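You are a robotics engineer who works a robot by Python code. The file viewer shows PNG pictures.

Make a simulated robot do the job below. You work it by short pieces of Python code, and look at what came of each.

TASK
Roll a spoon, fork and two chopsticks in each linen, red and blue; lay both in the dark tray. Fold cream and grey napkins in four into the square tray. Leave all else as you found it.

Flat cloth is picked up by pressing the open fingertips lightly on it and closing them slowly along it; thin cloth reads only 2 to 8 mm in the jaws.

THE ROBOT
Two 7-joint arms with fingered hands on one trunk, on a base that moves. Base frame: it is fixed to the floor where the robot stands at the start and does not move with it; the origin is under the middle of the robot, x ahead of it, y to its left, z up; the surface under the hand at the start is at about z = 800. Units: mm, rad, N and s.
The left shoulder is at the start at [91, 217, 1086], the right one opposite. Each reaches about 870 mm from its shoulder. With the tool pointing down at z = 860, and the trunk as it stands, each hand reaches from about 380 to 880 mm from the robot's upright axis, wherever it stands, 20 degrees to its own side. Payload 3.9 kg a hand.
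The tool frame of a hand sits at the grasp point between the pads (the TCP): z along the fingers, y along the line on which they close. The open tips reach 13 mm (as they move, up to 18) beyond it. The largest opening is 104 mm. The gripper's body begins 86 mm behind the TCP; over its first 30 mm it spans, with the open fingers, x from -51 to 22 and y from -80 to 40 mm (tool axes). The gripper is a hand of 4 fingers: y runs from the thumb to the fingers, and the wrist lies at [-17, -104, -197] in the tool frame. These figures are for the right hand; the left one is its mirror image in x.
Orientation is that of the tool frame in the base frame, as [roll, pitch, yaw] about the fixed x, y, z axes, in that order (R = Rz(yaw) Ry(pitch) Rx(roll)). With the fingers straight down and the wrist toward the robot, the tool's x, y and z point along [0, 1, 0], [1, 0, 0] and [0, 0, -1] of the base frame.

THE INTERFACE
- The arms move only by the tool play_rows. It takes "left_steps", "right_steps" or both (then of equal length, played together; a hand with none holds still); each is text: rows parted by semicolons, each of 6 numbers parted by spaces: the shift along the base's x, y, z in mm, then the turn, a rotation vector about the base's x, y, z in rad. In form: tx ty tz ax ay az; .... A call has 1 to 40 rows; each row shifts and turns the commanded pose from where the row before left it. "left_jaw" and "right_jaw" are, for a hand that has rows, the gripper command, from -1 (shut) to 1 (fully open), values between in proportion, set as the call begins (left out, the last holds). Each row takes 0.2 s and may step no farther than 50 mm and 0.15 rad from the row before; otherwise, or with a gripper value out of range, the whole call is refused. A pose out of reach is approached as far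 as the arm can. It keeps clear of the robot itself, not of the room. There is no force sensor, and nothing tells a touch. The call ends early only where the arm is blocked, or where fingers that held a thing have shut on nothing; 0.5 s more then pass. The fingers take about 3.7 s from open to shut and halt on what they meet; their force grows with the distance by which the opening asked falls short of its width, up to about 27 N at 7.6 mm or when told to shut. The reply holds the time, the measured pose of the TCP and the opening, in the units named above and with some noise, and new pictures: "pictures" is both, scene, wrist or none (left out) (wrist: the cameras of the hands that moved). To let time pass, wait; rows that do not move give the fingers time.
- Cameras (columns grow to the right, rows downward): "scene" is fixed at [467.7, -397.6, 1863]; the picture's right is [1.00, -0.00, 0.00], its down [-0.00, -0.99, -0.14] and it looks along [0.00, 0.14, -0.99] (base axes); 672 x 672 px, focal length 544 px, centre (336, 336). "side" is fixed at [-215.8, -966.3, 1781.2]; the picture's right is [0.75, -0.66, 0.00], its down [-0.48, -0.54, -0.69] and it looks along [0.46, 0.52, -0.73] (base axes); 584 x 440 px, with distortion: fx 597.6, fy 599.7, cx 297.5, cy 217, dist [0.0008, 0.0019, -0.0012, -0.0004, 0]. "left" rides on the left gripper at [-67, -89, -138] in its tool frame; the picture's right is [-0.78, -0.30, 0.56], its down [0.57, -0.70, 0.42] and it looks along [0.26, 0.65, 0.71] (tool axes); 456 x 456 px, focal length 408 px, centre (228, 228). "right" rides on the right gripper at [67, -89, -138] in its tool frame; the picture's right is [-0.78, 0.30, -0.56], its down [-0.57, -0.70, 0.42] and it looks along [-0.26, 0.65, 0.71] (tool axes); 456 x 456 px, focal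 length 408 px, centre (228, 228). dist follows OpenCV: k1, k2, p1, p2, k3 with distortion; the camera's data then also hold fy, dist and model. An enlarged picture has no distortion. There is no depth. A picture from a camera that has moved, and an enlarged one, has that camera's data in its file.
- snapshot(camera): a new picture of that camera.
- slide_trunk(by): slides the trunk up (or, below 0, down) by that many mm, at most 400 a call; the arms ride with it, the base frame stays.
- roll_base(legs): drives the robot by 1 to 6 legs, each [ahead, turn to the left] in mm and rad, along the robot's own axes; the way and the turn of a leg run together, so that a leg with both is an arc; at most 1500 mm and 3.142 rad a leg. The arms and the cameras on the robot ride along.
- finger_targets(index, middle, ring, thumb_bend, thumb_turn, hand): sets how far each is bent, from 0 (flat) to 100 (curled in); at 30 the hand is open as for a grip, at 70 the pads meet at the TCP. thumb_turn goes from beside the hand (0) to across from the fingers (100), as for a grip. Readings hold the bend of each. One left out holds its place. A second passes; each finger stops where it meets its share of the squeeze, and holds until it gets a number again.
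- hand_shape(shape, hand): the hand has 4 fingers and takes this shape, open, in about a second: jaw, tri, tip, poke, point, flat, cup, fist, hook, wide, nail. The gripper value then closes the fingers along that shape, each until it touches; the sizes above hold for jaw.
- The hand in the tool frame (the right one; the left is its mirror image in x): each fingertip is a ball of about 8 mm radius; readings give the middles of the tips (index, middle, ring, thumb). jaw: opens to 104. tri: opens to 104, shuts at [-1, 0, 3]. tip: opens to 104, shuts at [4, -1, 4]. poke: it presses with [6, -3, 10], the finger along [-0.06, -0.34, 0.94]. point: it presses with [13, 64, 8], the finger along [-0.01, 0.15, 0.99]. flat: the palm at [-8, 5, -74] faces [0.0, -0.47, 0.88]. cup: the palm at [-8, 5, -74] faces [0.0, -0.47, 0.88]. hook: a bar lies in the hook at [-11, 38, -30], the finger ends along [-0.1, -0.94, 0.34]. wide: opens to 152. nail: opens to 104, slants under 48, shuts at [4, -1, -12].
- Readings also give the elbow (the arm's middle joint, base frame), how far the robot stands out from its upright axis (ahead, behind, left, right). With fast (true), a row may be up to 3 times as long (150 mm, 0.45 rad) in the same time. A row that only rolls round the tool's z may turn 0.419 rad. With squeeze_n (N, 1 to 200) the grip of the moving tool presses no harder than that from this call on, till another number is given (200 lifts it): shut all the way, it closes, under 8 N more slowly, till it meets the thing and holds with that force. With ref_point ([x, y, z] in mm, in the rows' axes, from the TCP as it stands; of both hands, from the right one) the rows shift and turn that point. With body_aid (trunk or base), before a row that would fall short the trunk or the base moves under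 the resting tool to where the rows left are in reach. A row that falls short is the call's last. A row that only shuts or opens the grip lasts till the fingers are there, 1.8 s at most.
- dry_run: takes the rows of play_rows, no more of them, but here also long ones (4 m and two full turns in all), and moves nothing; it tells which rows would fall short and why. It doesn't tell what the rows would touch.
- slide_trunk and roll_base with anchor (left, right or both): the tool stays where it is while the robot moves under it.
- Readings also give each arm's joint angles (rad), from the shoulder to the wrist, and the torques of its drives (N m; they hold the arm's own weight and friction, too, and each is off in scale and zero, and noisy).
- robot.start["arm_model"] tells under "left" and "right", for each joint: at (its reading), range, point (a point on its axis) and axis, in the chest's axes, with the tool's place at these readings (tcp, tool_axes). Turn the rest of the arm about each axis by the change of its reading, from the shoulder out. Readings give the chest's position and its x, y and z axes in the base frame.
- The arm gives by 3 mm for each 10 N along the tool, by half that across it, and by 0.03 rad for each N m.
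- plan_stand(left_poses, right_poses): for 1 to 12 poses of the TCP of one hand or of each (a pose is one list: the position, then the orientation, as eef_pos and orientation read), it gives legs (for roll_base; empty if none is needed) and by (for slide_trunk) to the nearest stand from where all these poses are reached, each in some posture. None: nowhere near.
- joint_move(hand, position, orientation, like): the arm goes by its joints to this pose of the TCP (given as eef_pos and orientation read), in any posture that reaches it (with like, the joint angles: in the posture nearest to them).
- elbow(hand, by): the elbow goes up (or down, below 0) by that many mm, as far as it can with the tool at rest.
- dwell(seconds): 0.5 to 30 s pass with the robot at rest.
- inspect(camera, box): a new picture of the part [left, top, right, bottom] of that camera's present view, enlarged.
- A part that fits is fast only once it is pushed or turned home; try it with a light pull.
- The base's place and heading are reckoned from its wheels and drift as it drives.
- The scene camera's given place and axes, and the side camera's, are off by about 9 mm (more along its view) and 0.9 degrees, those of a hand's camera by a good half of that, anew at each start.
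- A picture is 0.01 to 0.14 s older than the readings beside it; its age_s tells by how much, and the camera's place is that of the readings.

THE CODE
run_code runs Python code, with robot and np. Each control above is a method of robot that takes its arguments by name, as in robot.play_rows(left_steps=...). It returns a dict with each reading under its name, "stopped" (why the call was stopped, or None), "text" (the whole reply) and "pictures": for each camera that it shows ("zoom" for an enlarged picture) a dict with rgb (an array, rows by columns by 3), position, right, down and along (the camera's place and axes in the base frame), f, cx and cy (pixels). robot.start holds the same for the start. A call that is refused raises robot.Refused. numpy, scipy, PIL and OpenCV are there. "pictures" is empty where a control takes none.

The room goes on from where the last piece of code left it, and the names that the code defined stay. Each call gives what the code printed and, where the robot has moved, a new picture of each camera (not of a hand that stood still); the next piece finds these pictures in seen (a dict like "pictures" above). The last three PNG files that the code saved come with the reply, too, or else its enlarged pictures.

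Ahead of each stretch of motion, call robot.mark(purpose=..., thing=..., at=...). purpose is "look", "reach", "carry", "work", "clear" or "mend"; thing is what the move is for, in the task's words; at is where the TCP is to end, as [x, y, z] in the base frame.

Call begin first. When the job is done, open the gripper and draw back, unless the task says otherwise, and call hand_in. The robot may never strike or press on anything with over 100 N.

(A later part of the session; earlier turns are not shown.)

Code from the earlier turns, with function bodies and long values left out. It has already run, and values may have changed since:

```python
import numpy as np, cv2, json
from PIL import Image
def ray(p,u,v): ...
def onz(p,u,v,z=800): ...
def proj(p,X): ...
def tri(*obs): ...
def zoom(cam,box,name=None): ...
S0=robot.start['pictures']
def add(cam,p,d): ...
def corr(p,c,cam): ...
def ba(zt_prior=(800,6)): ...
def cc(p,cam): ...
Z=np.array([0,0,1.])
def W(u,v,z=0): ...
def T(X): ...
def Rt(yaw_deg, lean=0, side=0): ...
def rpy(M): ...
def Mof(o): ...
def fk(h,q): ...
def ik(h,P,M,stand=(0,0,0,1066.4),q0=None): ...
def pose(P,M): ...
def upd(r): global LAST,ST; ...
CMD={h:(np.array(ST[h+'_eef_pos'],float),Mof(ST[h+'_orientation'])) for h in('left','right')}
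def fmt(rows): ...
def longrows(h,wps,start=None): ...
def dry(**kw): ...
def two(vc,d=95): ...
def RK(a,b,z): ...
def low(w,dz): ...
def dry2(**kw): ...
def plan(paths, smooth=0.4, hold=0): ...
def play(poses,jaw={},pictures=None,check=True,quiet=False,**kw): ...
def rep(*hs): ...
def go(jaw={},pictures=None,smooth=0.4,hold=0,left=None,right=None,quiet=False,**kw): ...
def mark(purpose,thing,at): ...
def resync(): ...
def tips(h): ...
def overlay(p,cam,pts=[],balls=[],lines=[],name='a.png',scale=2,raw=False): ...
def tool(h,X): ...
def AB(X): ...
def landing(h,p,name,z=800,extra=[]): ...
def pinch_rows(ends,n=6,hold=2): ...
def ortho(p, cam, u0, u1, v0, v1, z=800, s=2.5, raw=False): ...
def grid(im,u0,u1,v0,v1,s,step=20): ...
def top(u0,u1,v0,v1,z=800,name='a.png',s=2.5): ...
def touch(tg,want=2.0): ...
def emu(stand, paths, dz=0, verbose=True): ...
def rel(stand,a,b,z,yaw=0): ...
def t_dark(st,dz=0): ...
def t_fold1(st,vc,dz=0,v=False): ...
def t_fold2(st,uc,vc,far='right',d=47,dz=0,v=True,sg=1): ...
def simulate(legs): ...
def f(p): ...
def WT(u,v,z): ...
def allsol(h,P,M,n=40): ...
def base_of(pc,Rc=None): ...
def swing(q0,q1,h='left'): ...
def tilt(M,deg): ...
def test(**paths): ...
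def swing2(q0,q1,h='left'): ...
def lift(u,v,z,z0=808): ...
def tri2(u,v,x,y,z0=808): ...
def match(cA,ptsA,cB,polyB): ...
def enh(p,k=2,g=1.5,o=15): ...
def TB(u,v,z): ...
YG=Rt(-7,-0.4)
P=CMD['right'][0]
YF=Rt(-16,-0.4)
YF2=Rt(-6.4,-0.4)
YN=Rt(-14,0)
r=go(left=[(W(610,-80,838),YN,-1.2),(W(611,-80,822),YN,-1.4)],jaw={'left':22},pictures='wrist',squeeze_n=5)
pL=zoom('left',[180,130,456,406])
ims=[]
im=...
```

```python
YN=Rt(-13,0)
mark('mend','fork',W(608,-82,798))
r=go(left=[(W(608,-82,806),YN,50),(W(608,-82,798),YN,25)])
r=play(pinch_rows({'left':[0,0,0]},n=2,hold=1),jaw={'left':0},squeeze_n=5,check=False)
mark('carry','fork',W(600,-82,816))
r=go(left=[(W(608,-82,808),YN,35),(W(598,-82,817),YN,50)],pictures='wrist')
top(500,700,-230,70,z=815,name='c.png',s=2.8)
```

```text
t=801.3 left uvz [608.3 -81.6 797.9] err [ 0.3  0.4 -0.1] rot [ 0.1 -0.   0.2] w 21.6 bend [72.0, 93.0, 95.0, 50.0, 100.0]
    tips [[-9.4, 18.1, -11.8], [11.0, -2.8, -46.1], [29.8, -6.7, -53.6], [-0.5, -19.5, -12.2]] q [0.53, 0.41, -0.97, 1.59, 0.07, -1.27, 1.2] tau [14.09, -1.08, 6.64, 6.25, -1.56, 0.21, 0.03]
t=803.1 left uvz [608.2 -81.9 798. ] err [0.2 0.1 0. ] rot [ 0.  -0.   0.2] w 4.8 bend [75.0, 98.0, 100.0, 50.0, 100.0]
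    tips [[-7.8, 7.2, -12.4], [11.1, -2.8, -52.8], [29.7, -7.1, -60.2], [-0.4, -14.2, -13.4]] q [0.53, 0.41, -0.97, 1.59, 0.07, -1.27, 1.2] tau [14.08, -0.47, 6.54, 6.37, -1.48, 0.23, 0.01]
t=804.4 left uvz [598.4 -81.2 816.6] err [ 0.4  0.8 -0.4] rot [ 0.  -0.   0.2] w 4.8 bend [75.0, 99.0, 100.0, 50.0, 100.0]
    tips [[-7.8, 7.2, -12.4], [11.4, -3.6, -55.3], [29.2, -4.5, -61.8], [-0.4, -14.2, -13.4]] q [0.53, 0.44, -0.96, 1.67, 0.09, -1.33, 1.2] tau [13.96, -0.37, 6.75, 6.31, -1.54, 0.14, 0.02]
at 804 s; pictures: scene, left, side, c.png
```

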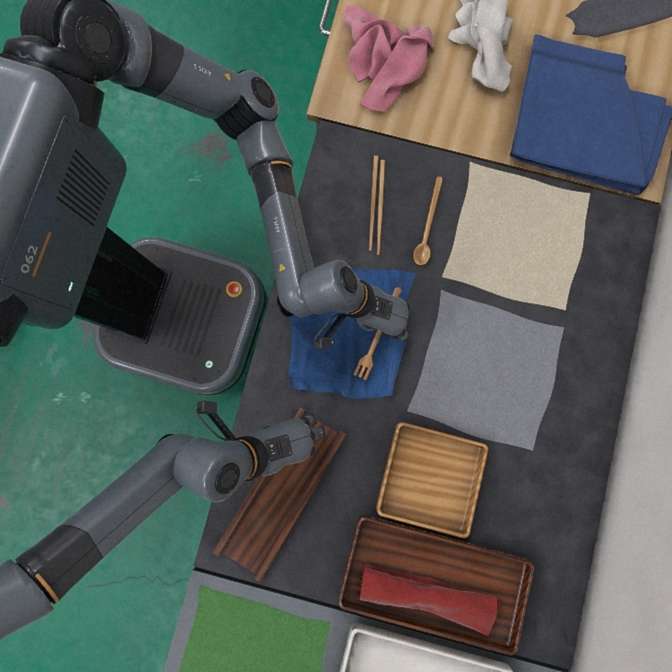

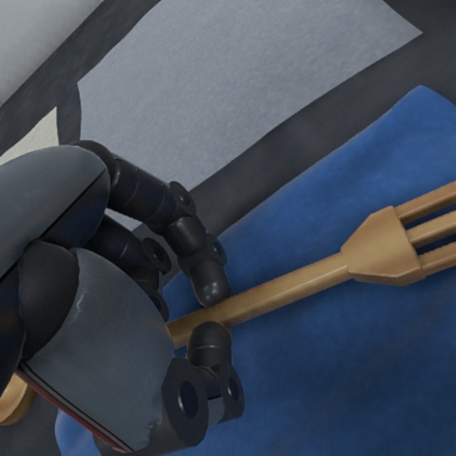

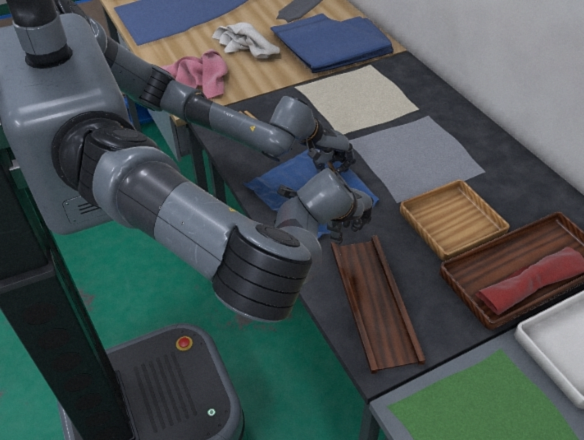

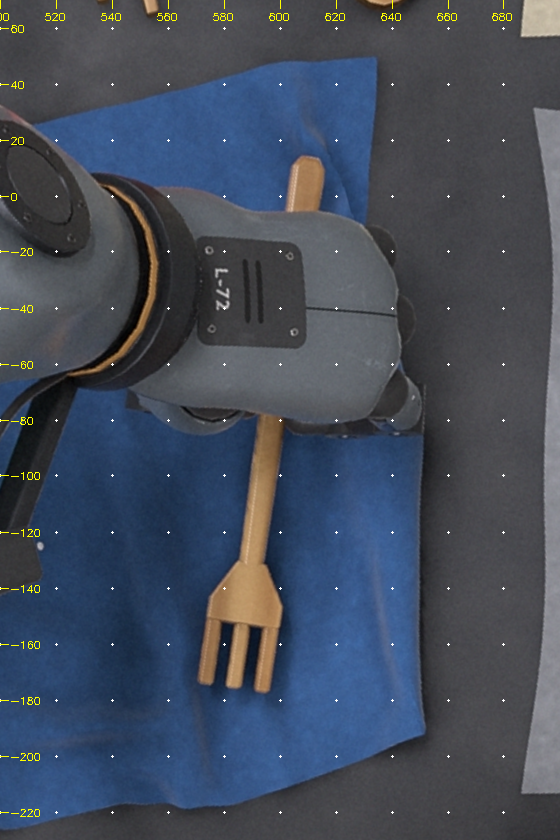

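```python
YP=Rt(3.8,0)
mark('carry','fork',W(570.8,-88.6,800))
r=go(left=[(W(573,-88,816),Rt(1),60),(W(570.8,-88.6,808),YP,40),(W(570.8,-88.6,800),YP,25)],quiet=True)
r=go(left=[(W(570.8,-88.6,800),YP,-0.7),(W(570.8,-88.6,824),YP,70)],jaw={'left':22},quiet=True)
YN=Rt(-4.5,0)
mark('reach','spoon',W(636,161,820))
r=go(left=[(W(578,-60,845),YP,160),(W(632,140,845),YN,230),(W(636,161,818),YN,100)],pictures='wrist')
top(380,700,-250,90,z=808,name='c.png',s=2.6)
pL=zoom('left',[180,130,456,406]); ims=[]
for z in (804,810):
    im,_,_=ortho(pL,'left',595,675,60,200,z,5); ims.append(grid(im,595,675,60,200,5))
Image.fromarray(np.hstack(ims)).save('b.png'); print(T(tips('left')[[0,3]]))
```

```text
t=811.5 left uvz [635.4 160.7 818.1] err [-0.6 -0.3  0.1] rot [ 0.  -0.1  0.2] w 22.4 bend [72.0, 93.0, 95.0, 50.0, 100.0]
    tips [[-8.5, 17.7, -10.7], [11.2, -4.2, -46.2], [29.6, -6.9, -53.4], [-0.1, -20.3, -13.3]] q [0.32, 0.81, -0.63, 1.72, 0.31, -1.1, 1.0] tau [13.19, 5.71, 7.79, 5.18, -1.54, 0.38, 0.03]
[[654.5 155.9 828.8]
 [615.6 156.4 831.4]]
at 811 s; pictures: scene, left, side, c.png, b.png
```

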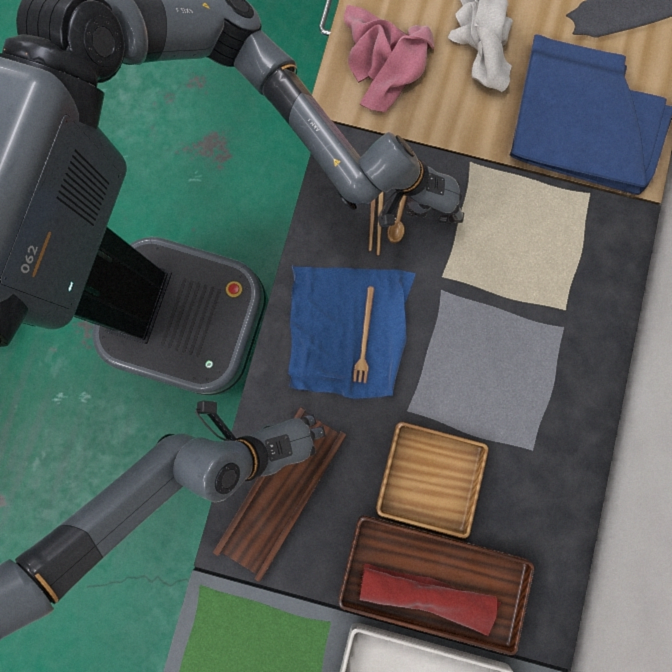

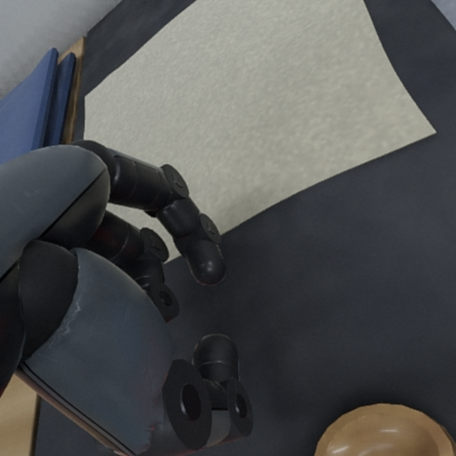

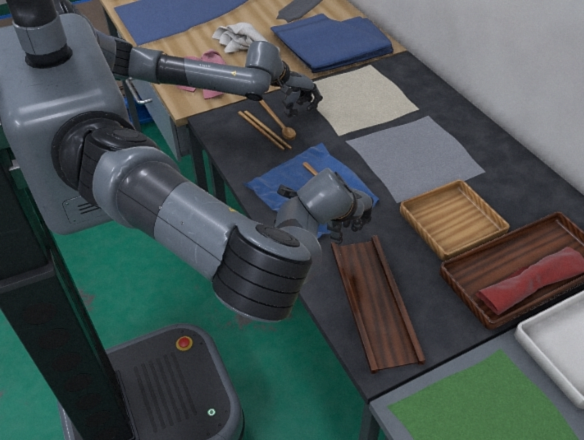

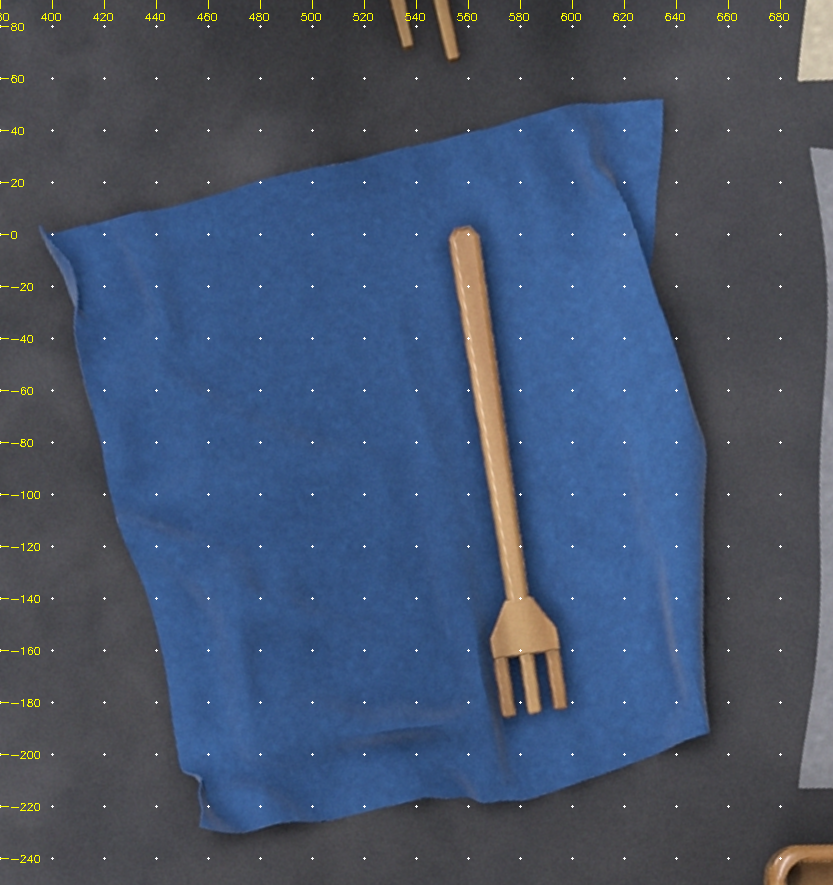

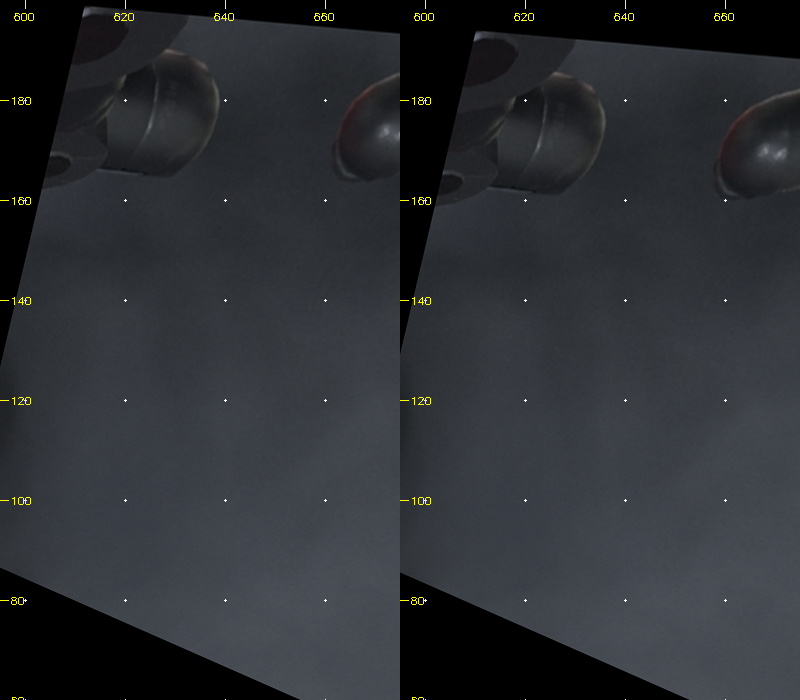

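```python
top(460,720,40,310,z=807,name='c.png',s=3.2)
pS=zoom('side',[230,65,340,165]); Image.fromarray(enh(pS,2,1.3,5)).save('a.png')
pL=zoom('left',[280,330,456,456]); Image.fromarray(enh(pL,2,1.3,5)).save('b.png')
print(LAST['text'])
```

```text
clock: 811.5
left_eef_pos: [655.1, -20.7, 818.1]
left_orientation: [3.14, 0.0, 1.496]
left_grip_width: 22.4
left_shape: nail
left_bend: [72.0, 93.0, 95.0, 50.0, 100.0]
left_fingertips: [[-8.5, 17.7, -10.7], [11.2, -4.2, -46.2], [29.6, -6.9, -53.4], [-0.1, -20.3, -13.3]]
left_joint angles: [0.325, 0.812, -0.634, 1.719, 0.309, -1.103, 1.005]
left_joint torques: [13.19, 5.71, 7.79, 5.18, -1.54, 0.38, 0.03]
left_elbow: [288.0, 232.9, 1027.0]
right_eef_pos: [385.4, -433.4, 891.0]
right_orientation: [-3.14, 0.002, 1.819]
right_grip_width: 29.6
right_shape: tri
right_bend: [59.0, 58.0, 95.0, 59.0, 100.0]
right_fingertips: [[8.7, 23.1, 4.5], [-11.6, 23.0, 3.6], [-30.2, -6.3, -54.7], [0.1, -23.1, 2.8]]
right_joint angles: [1.14, 1.573, -1.761, 2.325, 0.483, -0.501, 1.089]
right_joint torques: [10.45, 5.28, 7.28, 1.05, -0.84, 0.33, 0.11]
right_elbow: [26.9, -633.0, 1258.0]
left joints allow a turn about the tool's z of: [2.269, -2.269]
trunk travel left (down, up): [-670.0, 270.0]
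robot x, y, heading: [-7.4, -104.7, -0.296]
stands out: [670.0, 240.0, 500.0, 570.0]
chest position: [-8.9, -108.7, 1217.0]
chest axes: [[0.9553, -0.2957, 0.0], [0.2957, 0.9553, -0.0001], [0.0, 0.0001, 1.0]]
at 811 s; pictures: c.png, a.png, b.png
```

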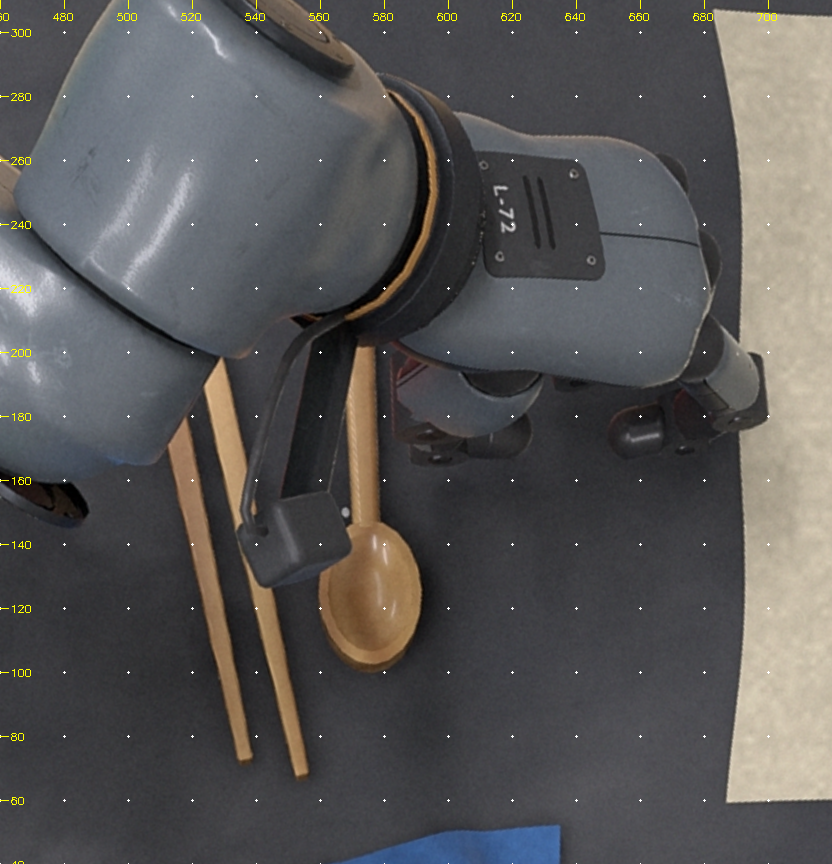

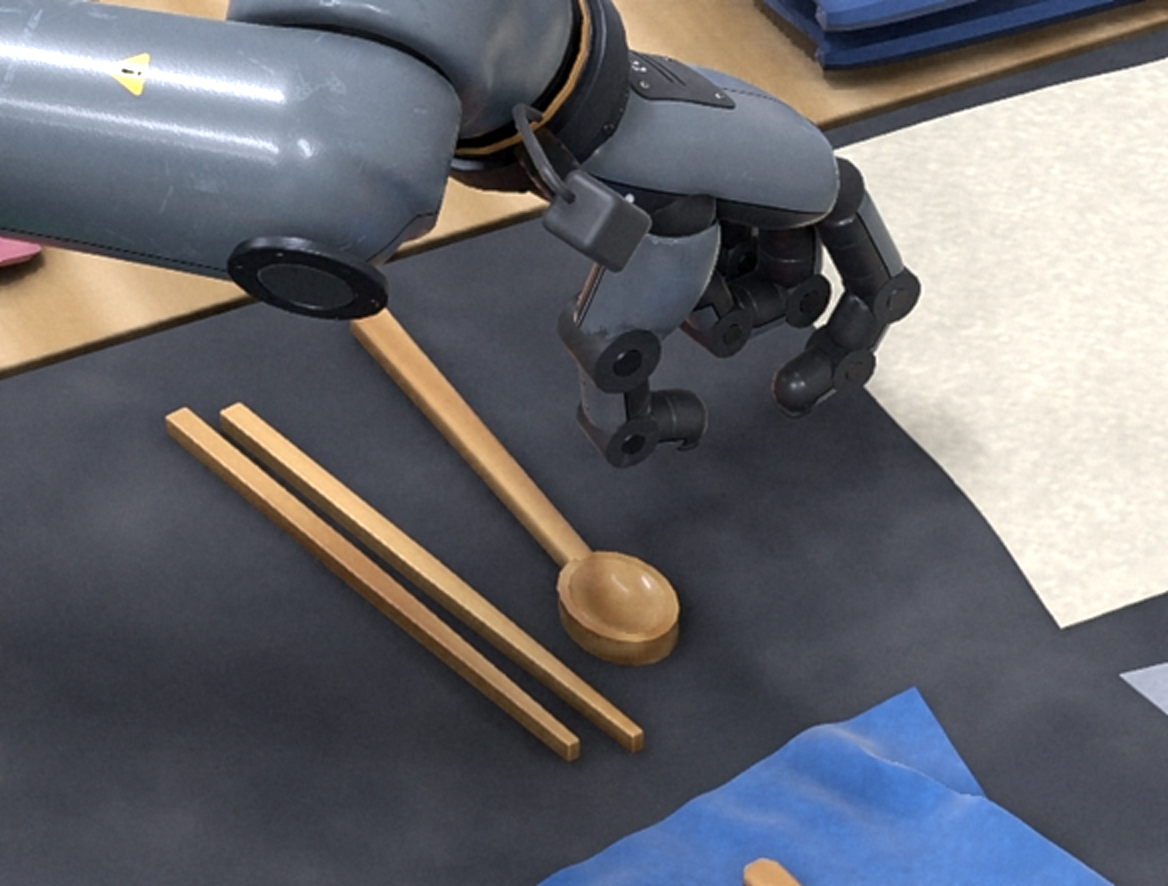

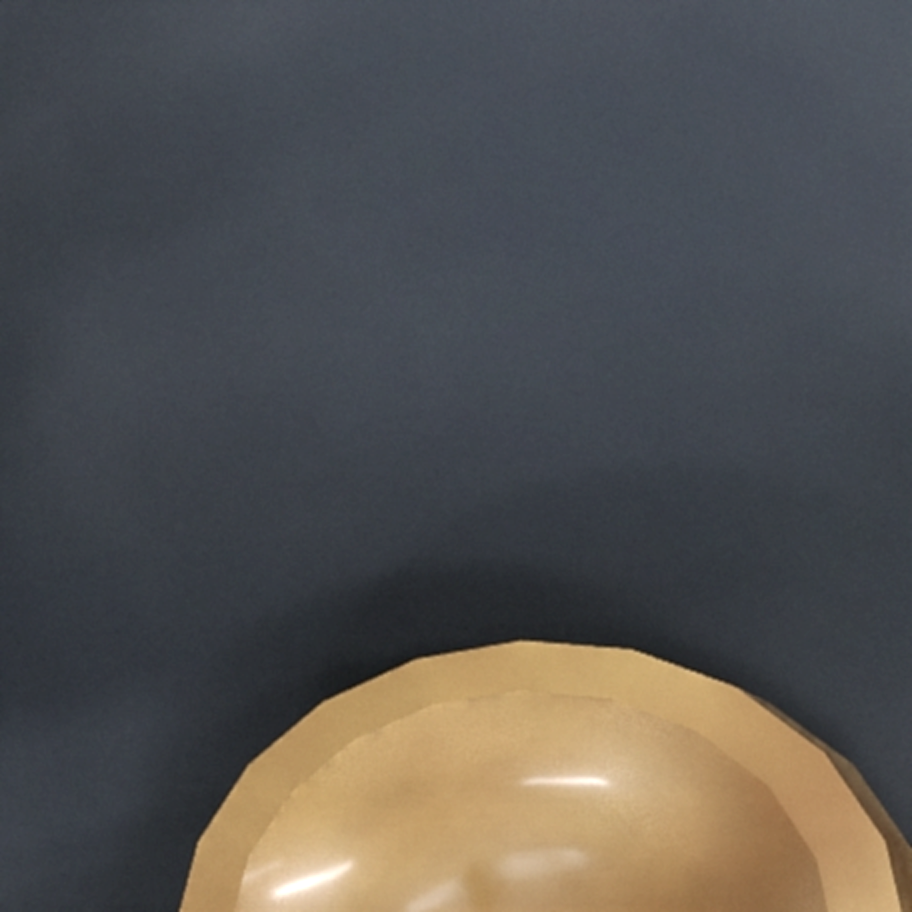

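```python
mark('reach','spoon',W(577,202,816))
r=go(left=[(W(600,188,826),YN,120),(W(577,202,816),YN,70)],jaw={'left':18},pictures='wrist')
pL=zoom('left',[180,130,456,456]); ims=[]
for z in (804,810):
    im,_,_=ortho(pL,'left',510,610,100,240,z,5); ims.append(grid(im,510,610,100,240,5))
Image.fromarray(np.hstack(ims)).save('b.png'); print(T(tips('left')[[0,3]]))
```

```text
t=813.0 left uvz [576.9 202.2 815.4] err [-0.1  0.2 -0.6] rot [-0.1 -0.1  0.3] w 17.2 bend [72.0, 93.0, 95.0, 50.0, 100.0]
    tips [[-8.4, 15.9, -11.9], [11.2, -4.2, -46.2], [29.6, -6.9, -53.4], [-1.4, -18.2, -12.9]] q [0.1, 0.95, -0.53, 1.91, 0.31, -1.05, 1.02] tau [10.75, 7.58, 8.54, 5.31, -1.47, 0.27, 0.03]
[[594.2 197.2 827.3]
 [559.4 197.1 828.3]]
at 813 s; pictures: scene, left, side, b.png
```

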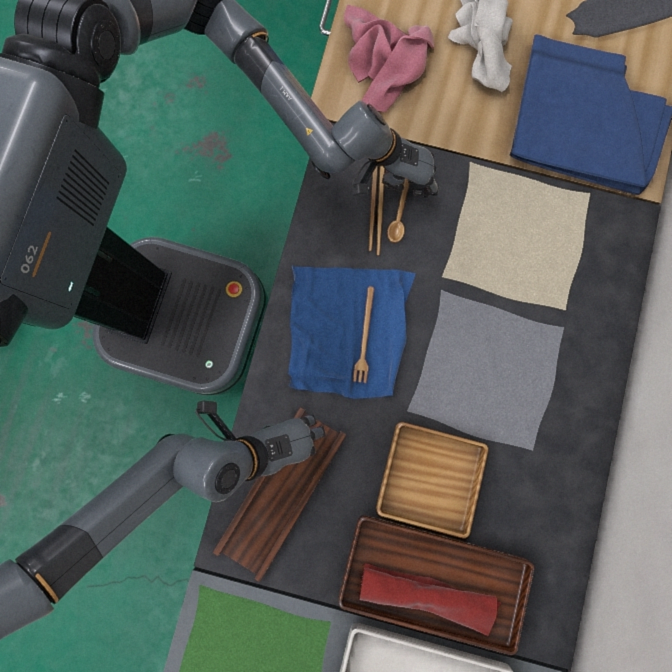

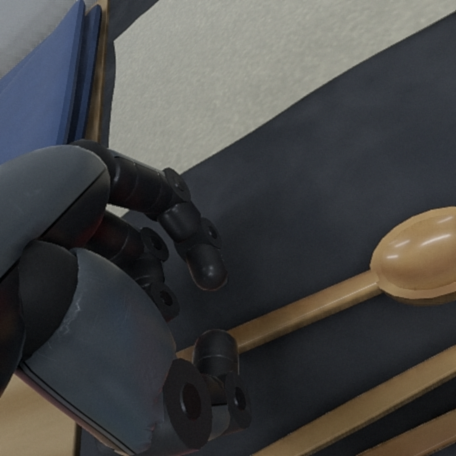

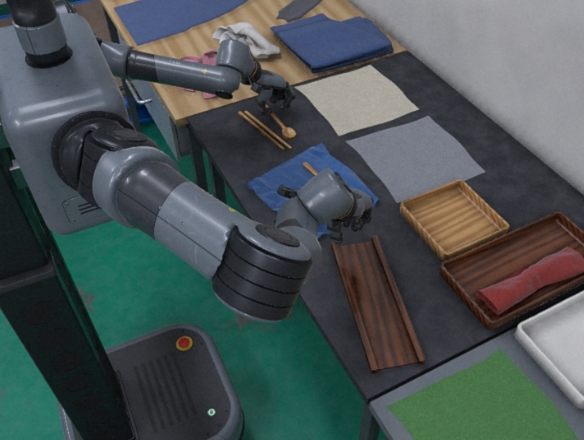

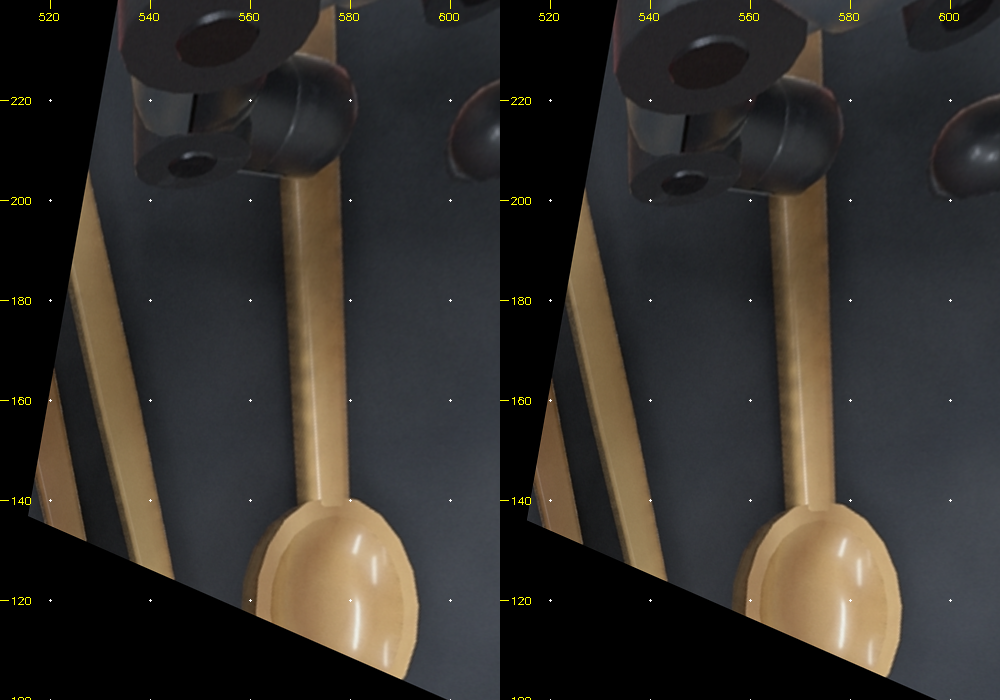

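```python
mark('reach','spoon',W(574.2,204,798.3))
r=go(left=[(W(574.2,204,807),YN,45),(W(574.2,204,798.3),YN,25)],quiet=True)
r=play(pinch_rows({'left':[0,0,0]},n=2,hold=1),jaw={'left':0},squeeze_n=5,check=False)
YP=Rt(2.5,0)
mark('carry','spoon',W(551,-82,822))
r=go(left=[(W(574,204,810),YN,40),(W(574,190,836),YN,100),(W(553,-50,838),YP,220),(W(551,-82,820),YP,80)],pictures='wrist')
top(480,660,-230,70,z=820,name='c.png',s=3.2)
```

```text
t=816.0 left uvz [574.2 203.9 797.6] err [-0.  -0.1 -0.7] rot [-0.1 -0.1  0.3] w 6.0 bend [75.0, 98.0, 100.0, 50.0, 100.0]
    tips [[-9.1, 9.4, -11.9], [10.9, -2.3, -53.8], [30.1, -6.8, -61.4], [0.3, -13.0, -14.5]] q [0.09, 0.92, -0.55, 1.87, 0.28, -1.02, 1.02] tau [10.64, 7.15, 8.23, 5.53, -1.41, 0.31, 0.02]
t=819.0 left uvz [551.3 -81.8 819.9] err [ 0.3  0.2 -0.1] rot [-0.1 -0.1 -0. ] w 6.0 bend [75.0, 99.0, 100.0, 50.0, 100.0]
    tips [[-7.9, 7.9, -11.4], [11.1, -2.3, -55.4], [29.8, -5.1, -62.5], [0.3, -13.0, -14.5]] q [0.43, 0.35, -0.97, 1.76, -0.09, -1.58, 1.42] tau [12.21, -2.38, 5.73, 7.34, -1.61, 0.13, 0.13]
at 819 s; pictures: scene, left, side, c.png
```

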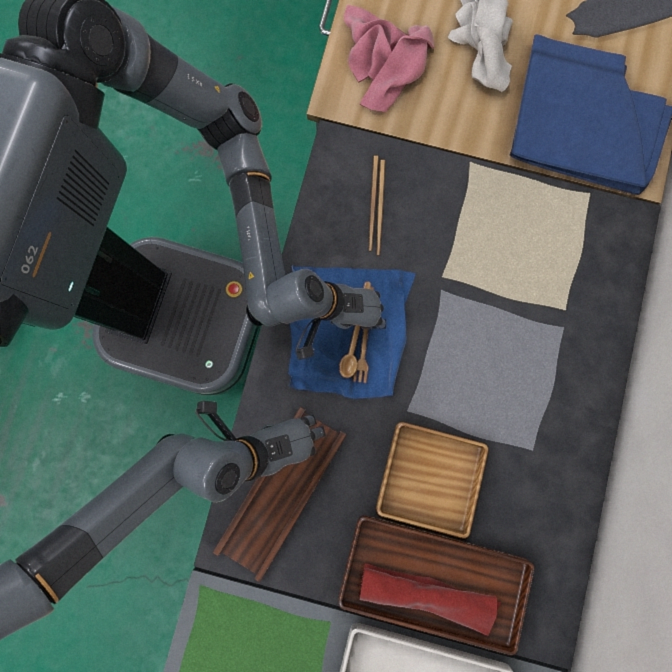

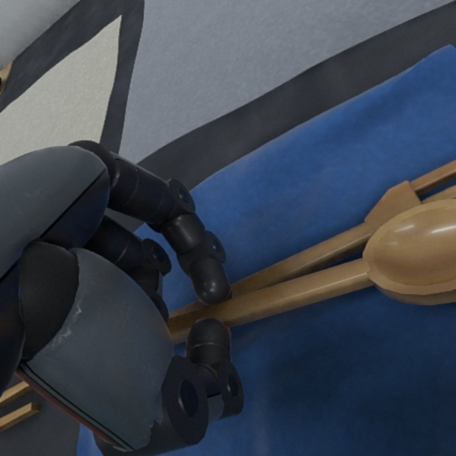

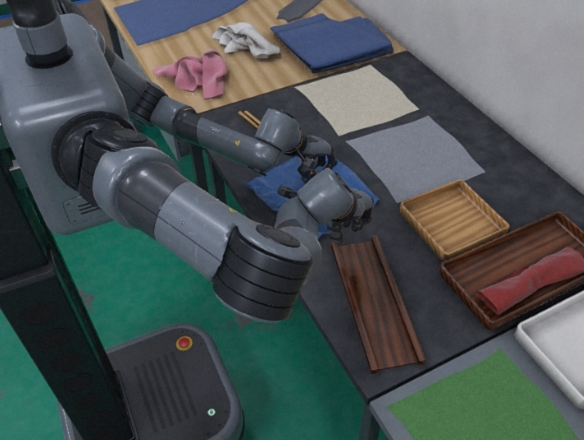

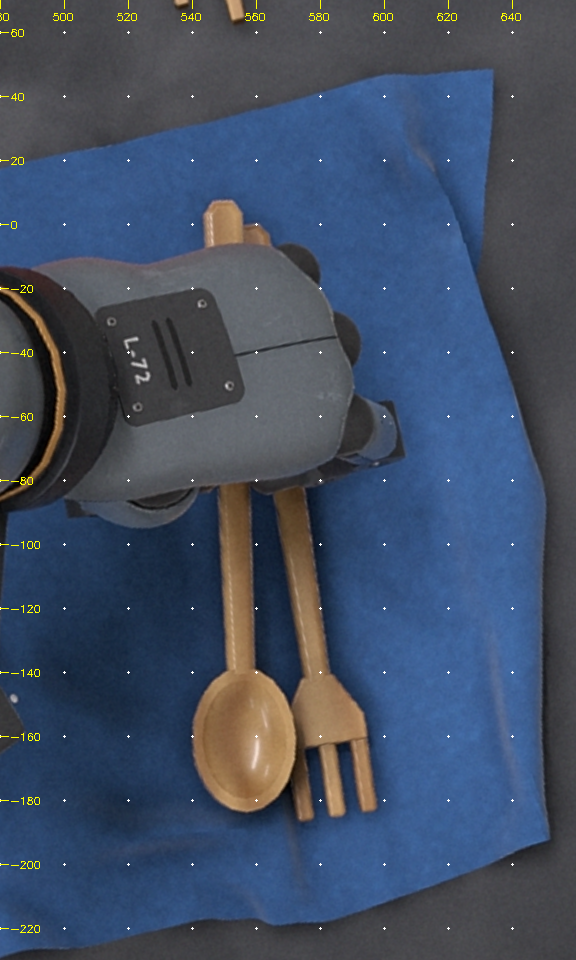

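```python
YP=Rt(6.8,0)
mark('carry','spoon',W(543.5,-83,802))
r=go(left=[(W(544,-83,811),YP,40),(W(543.5,-83,802),YP,25)],quiet=True)
r=go(left=[(W(540,-83.5,802),YP,-0.7),(W(540,-83,825),YP,70)],jaw={'left':15},quiet=True)
YN=Rt(1,0)
mark('reach','chopsticks',W(524,176,818))
r=go(left=[(W(540,-55,845),YP,160),(W(525,155,845),YN,230),(W(524,176,817),YN,100)],jaw={'left':34},pictures='wrist')
top(480,660,-230,70,z=810,name='c.png',s=3.2)
pL=zoom('left',[150,130,456,456]); im,_,_=ortho(pL,'left',480,580,90,230,804,6); Image.fromarray(grid(im,480,580,90,230,6)).save('b.png'); print(T(tips('left')[[0,3]]))
```

```text
t=825.9 left uvz [523.7 176.2 817.3] err [-0.3  0.2  0.3] rot [-0.1 -0.1  0.1] w 33.2 bend [70.0, 93.0, 95.0, 50.0, 100.0]
    tips [[-8.9, 23.7, -11.2], [11.1, -4.3, -45.1], [30.7, -6.9, -53.8], [-1.4, -24.8, -12.8]] q [-0.03, 0.93, -0.54, 2.08, 0.15, -1.18, 1.18] tau [8.4, 6.16, 7.27, 6.06, -1.59, 0.19, 0.05]
[[549.  174.7 828.5]
 [500.4 167.6 830.1]]
at 826 s; pictures: scene, left, side, c.png, b.png
```

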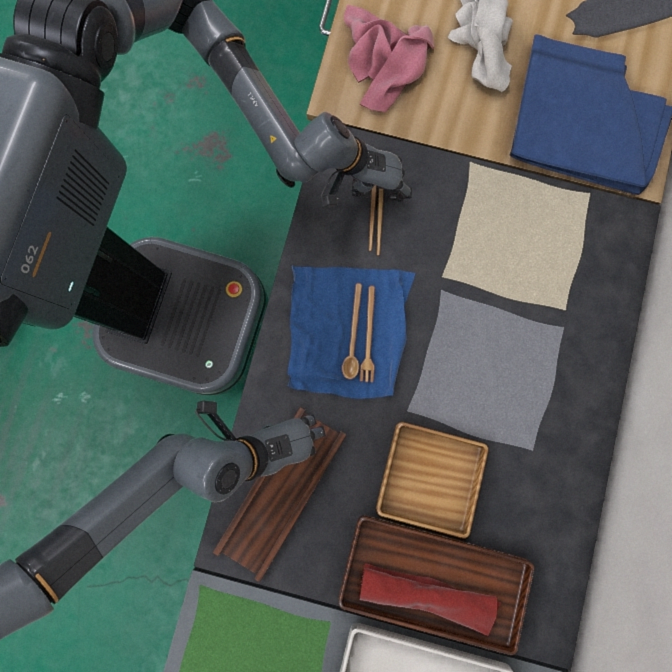

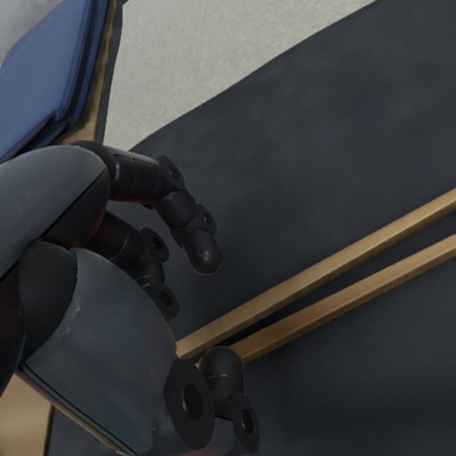

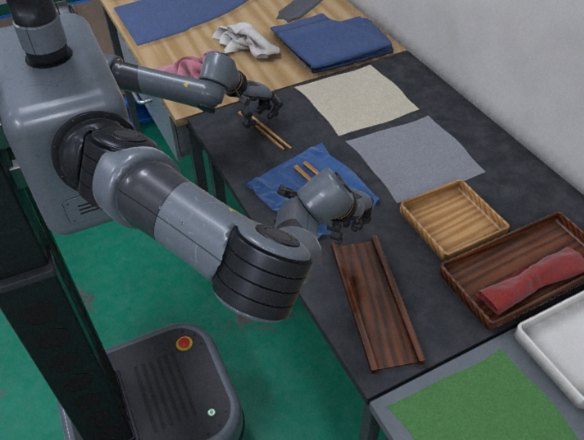

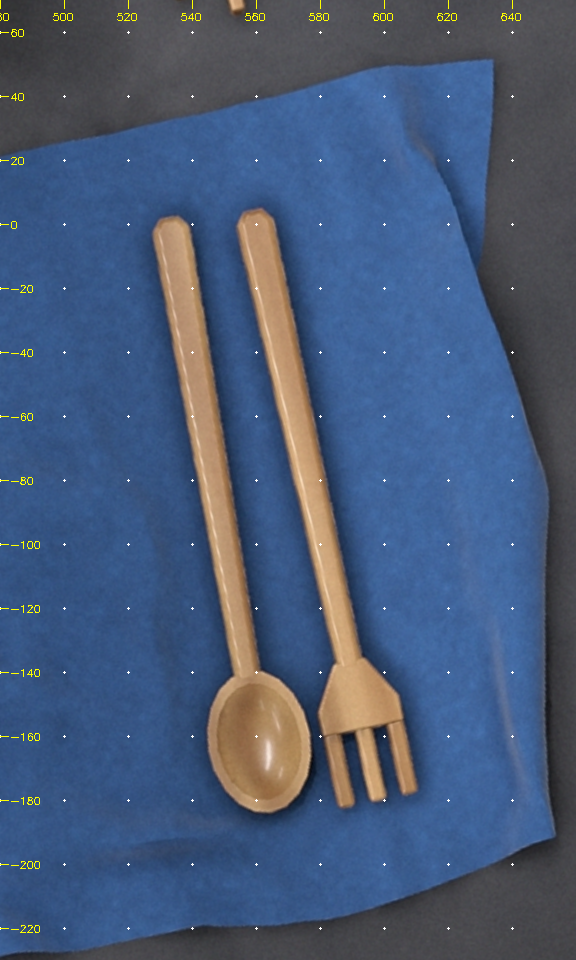

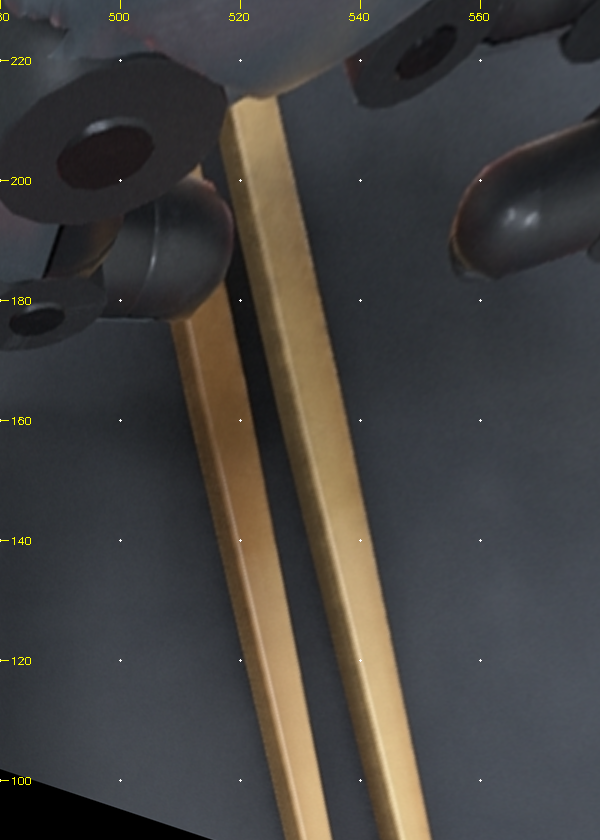

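```python
YN=Rt(5,0)
mark('reach','chopsticks',W(521.5,176,797))
r=go(left=[(W(521.5,176,807),YN,45),(W(521.5,176,796.8),YN,25)])
r=play(pinch_rows({'left':[0,0,0]},n=3,hold=1),jaw={'left':0},squeeze_n=5,check=False)
mark('carry','chopsticks',W(521.5,176,815))
r=go(left=[(W(521.5,176,815),YN,35)],pictures='wrist')
pS=zoom('side',[225,85,305,165]); Image.fromarray(enh(pS,2,1.3,5)).save('a.png')
```

```text
t=827.6 left uvz [521.3 175.5 797.1] err [-0.2 -0.5  0.3] rot [ 0.  -0.   0.1] w 33.2 bend [70.0, 93.0, 95.0, 50.0, 100.0]
    tips [[-8.9, 23.7, -11.2], [11.1, -4.3, -45.1], [30.7, -6.9, -53.8], [-1.4, -24.8, -12.8]] q [-0.04, 0.87, -0.56, 2.03, 0.08, -1.2, 1.24] tau [8.34, 5.38, 6.74, 6.08, -1.55, 0.28, -0.01]
t=833.3 left uvz [521.3 175.5 797.2] err [-0.2 -0.5  0.4] rot [ 0.  -0.   0.1] w 10.0 bend [75.0, 99.0, 100.0, 50.0, 100.0]
    tips [[-8.0, 10.6, -12.0], [11.1, -4.0, -54.9], [30.1, -4.6, -63.0], [0.8, -16.6, -12.9]] q [-0.04, 0.87, -0.56, 2.03, 0.08, -1.2, 1.24] tau [8.13, 5.89, 6.35, 6.12, -1.36, 0.11, 0.01]
t=835.1 left uvz [521.5 175.5 815.7] err [ 0.  -0.5  0.7] rot [ 0.  -0.   0.1] w 9.6 bend [75.0, 99.0, 100.0, 50.0, 100.0]
    tips [[-8.3, 8.6, -12.7], [11.1, -4.0, -54.9], [30.1, -4.6, -63.0], [-0.8, -17.9, -12.5]] q [-0.03, 0.9, -0.55, 2.08, 0.11, -1.24, 1.24] tau [8.6, 6.13, 7.35, 5.86, -1.56, 0.16, -0.01]
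at 836 s; pictures: scene, left, side, a.png
```

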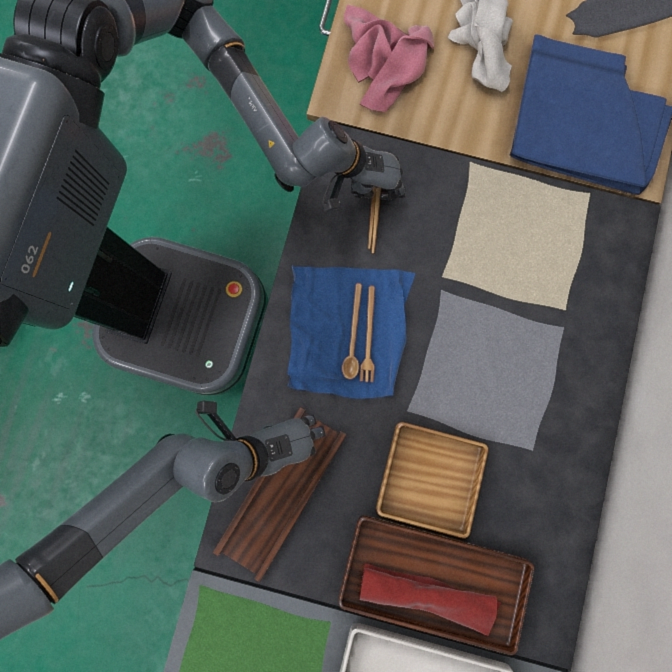

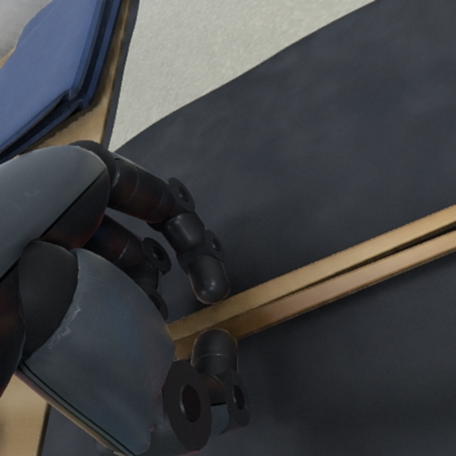

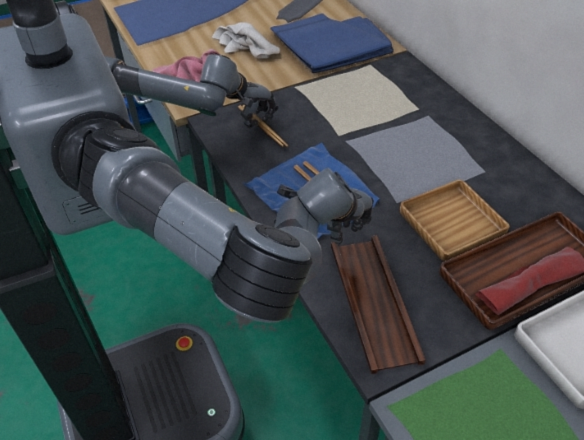

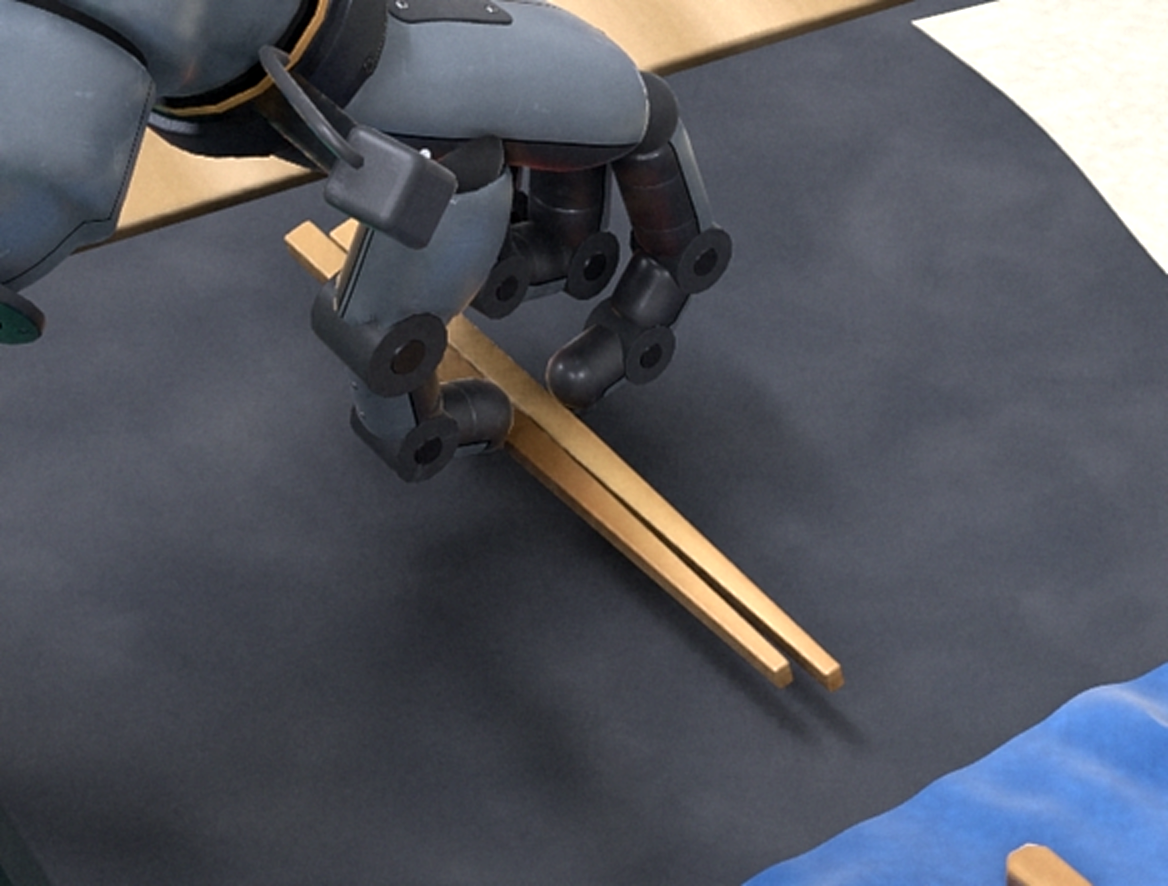

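```python
cS=cc(pS,'side'); im,_,_=top(480,580,40,160,z=810,name='c.png',s=6); cam=cc(S0['scene'],'scene')
cL=cc(seen['left'],'left')
```

```text
at 838 s; pictures: c.png
```

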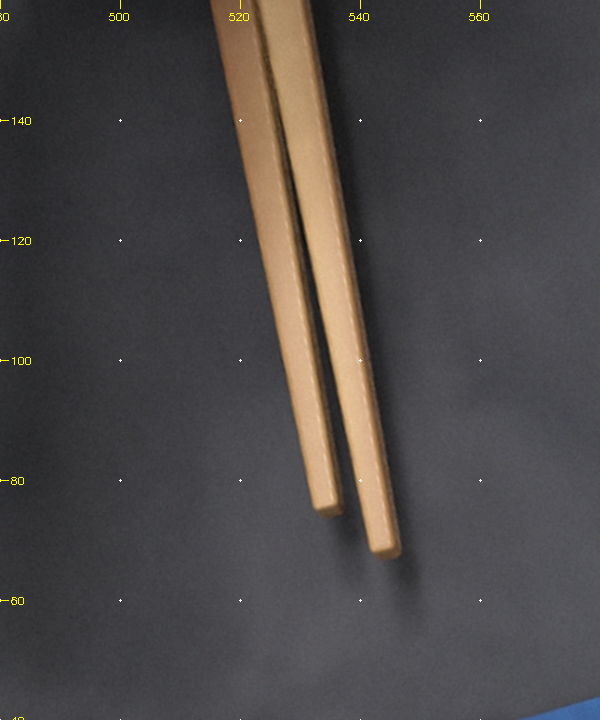

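```python
A,e1=tri((cam,*proj(cam,W(534,76,810))),(cS,780/2,668/2)); B,e2=tri((cam,*proj(cam,W(543.7,68.7,810))),(cS,831/2,672/2)); print(T(A),e1,T(B),e2)
for z in (820,825,830,835,840): print(z,T(onz(cS,303/2,232/2,z)).round(1),np.linalg.norm(onz(cS,303/2,232/2,z)-A).round(1))
print(T(tips('left')[[0,3]]))
```

```text
[533.9  74.  817.1] [0.4, 0.4] [543.4  66.7 817.7] [0.6, 0.6]
820 [500.1 271.2 820. ] 200.0
825 [497.7 264.6 825. ] 194.1
830 [495.4 258.  830. ] 188.4
835 [493.1 251.5 835. ] 182.9
840 [490.8 244.9 840. ] 177.7
[[532.5 170.9 828.4]
 [505.1 168.4 828.2]]
at 838 s; pictures: none, as the robot has not moved
```

```python
YP=Rt(5.5,0)
mark('carry','chopsticks',W(562.8,-84.8,811))
r=go(left=[(W(524,160,836),YN,100),(W(559,-60,838),YP,200),(W(562.8,-84.8,824),YP,70)],pictures='wrist')
top(480,660,-230,70,z=820,name='c.png',s=3.2)
```

```text
t=840.3 left uvz [562.5 -85.  824. ] err [-0.3 -0.2  0. ] rot [ 0.1 -0.2  0.1] w 9.2 bend [75.0, 99.0, 100.0, 50.0, 100.0]
    tips [[-7.9, 8.9, -12.2], [11.1, -4.0, -54.9], [30.1, -4.6, -63.0], [0.1, -17.2, -13.0]] q [0.46, 0.31, -0.96, 1.7, -0.09, -1.6, 1.44] tau [12.25, -1.96, 5.42, 7.05, -1.67, 0.12, 0.06]
at 841 s; pictures: scene, left, side, c.png
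```

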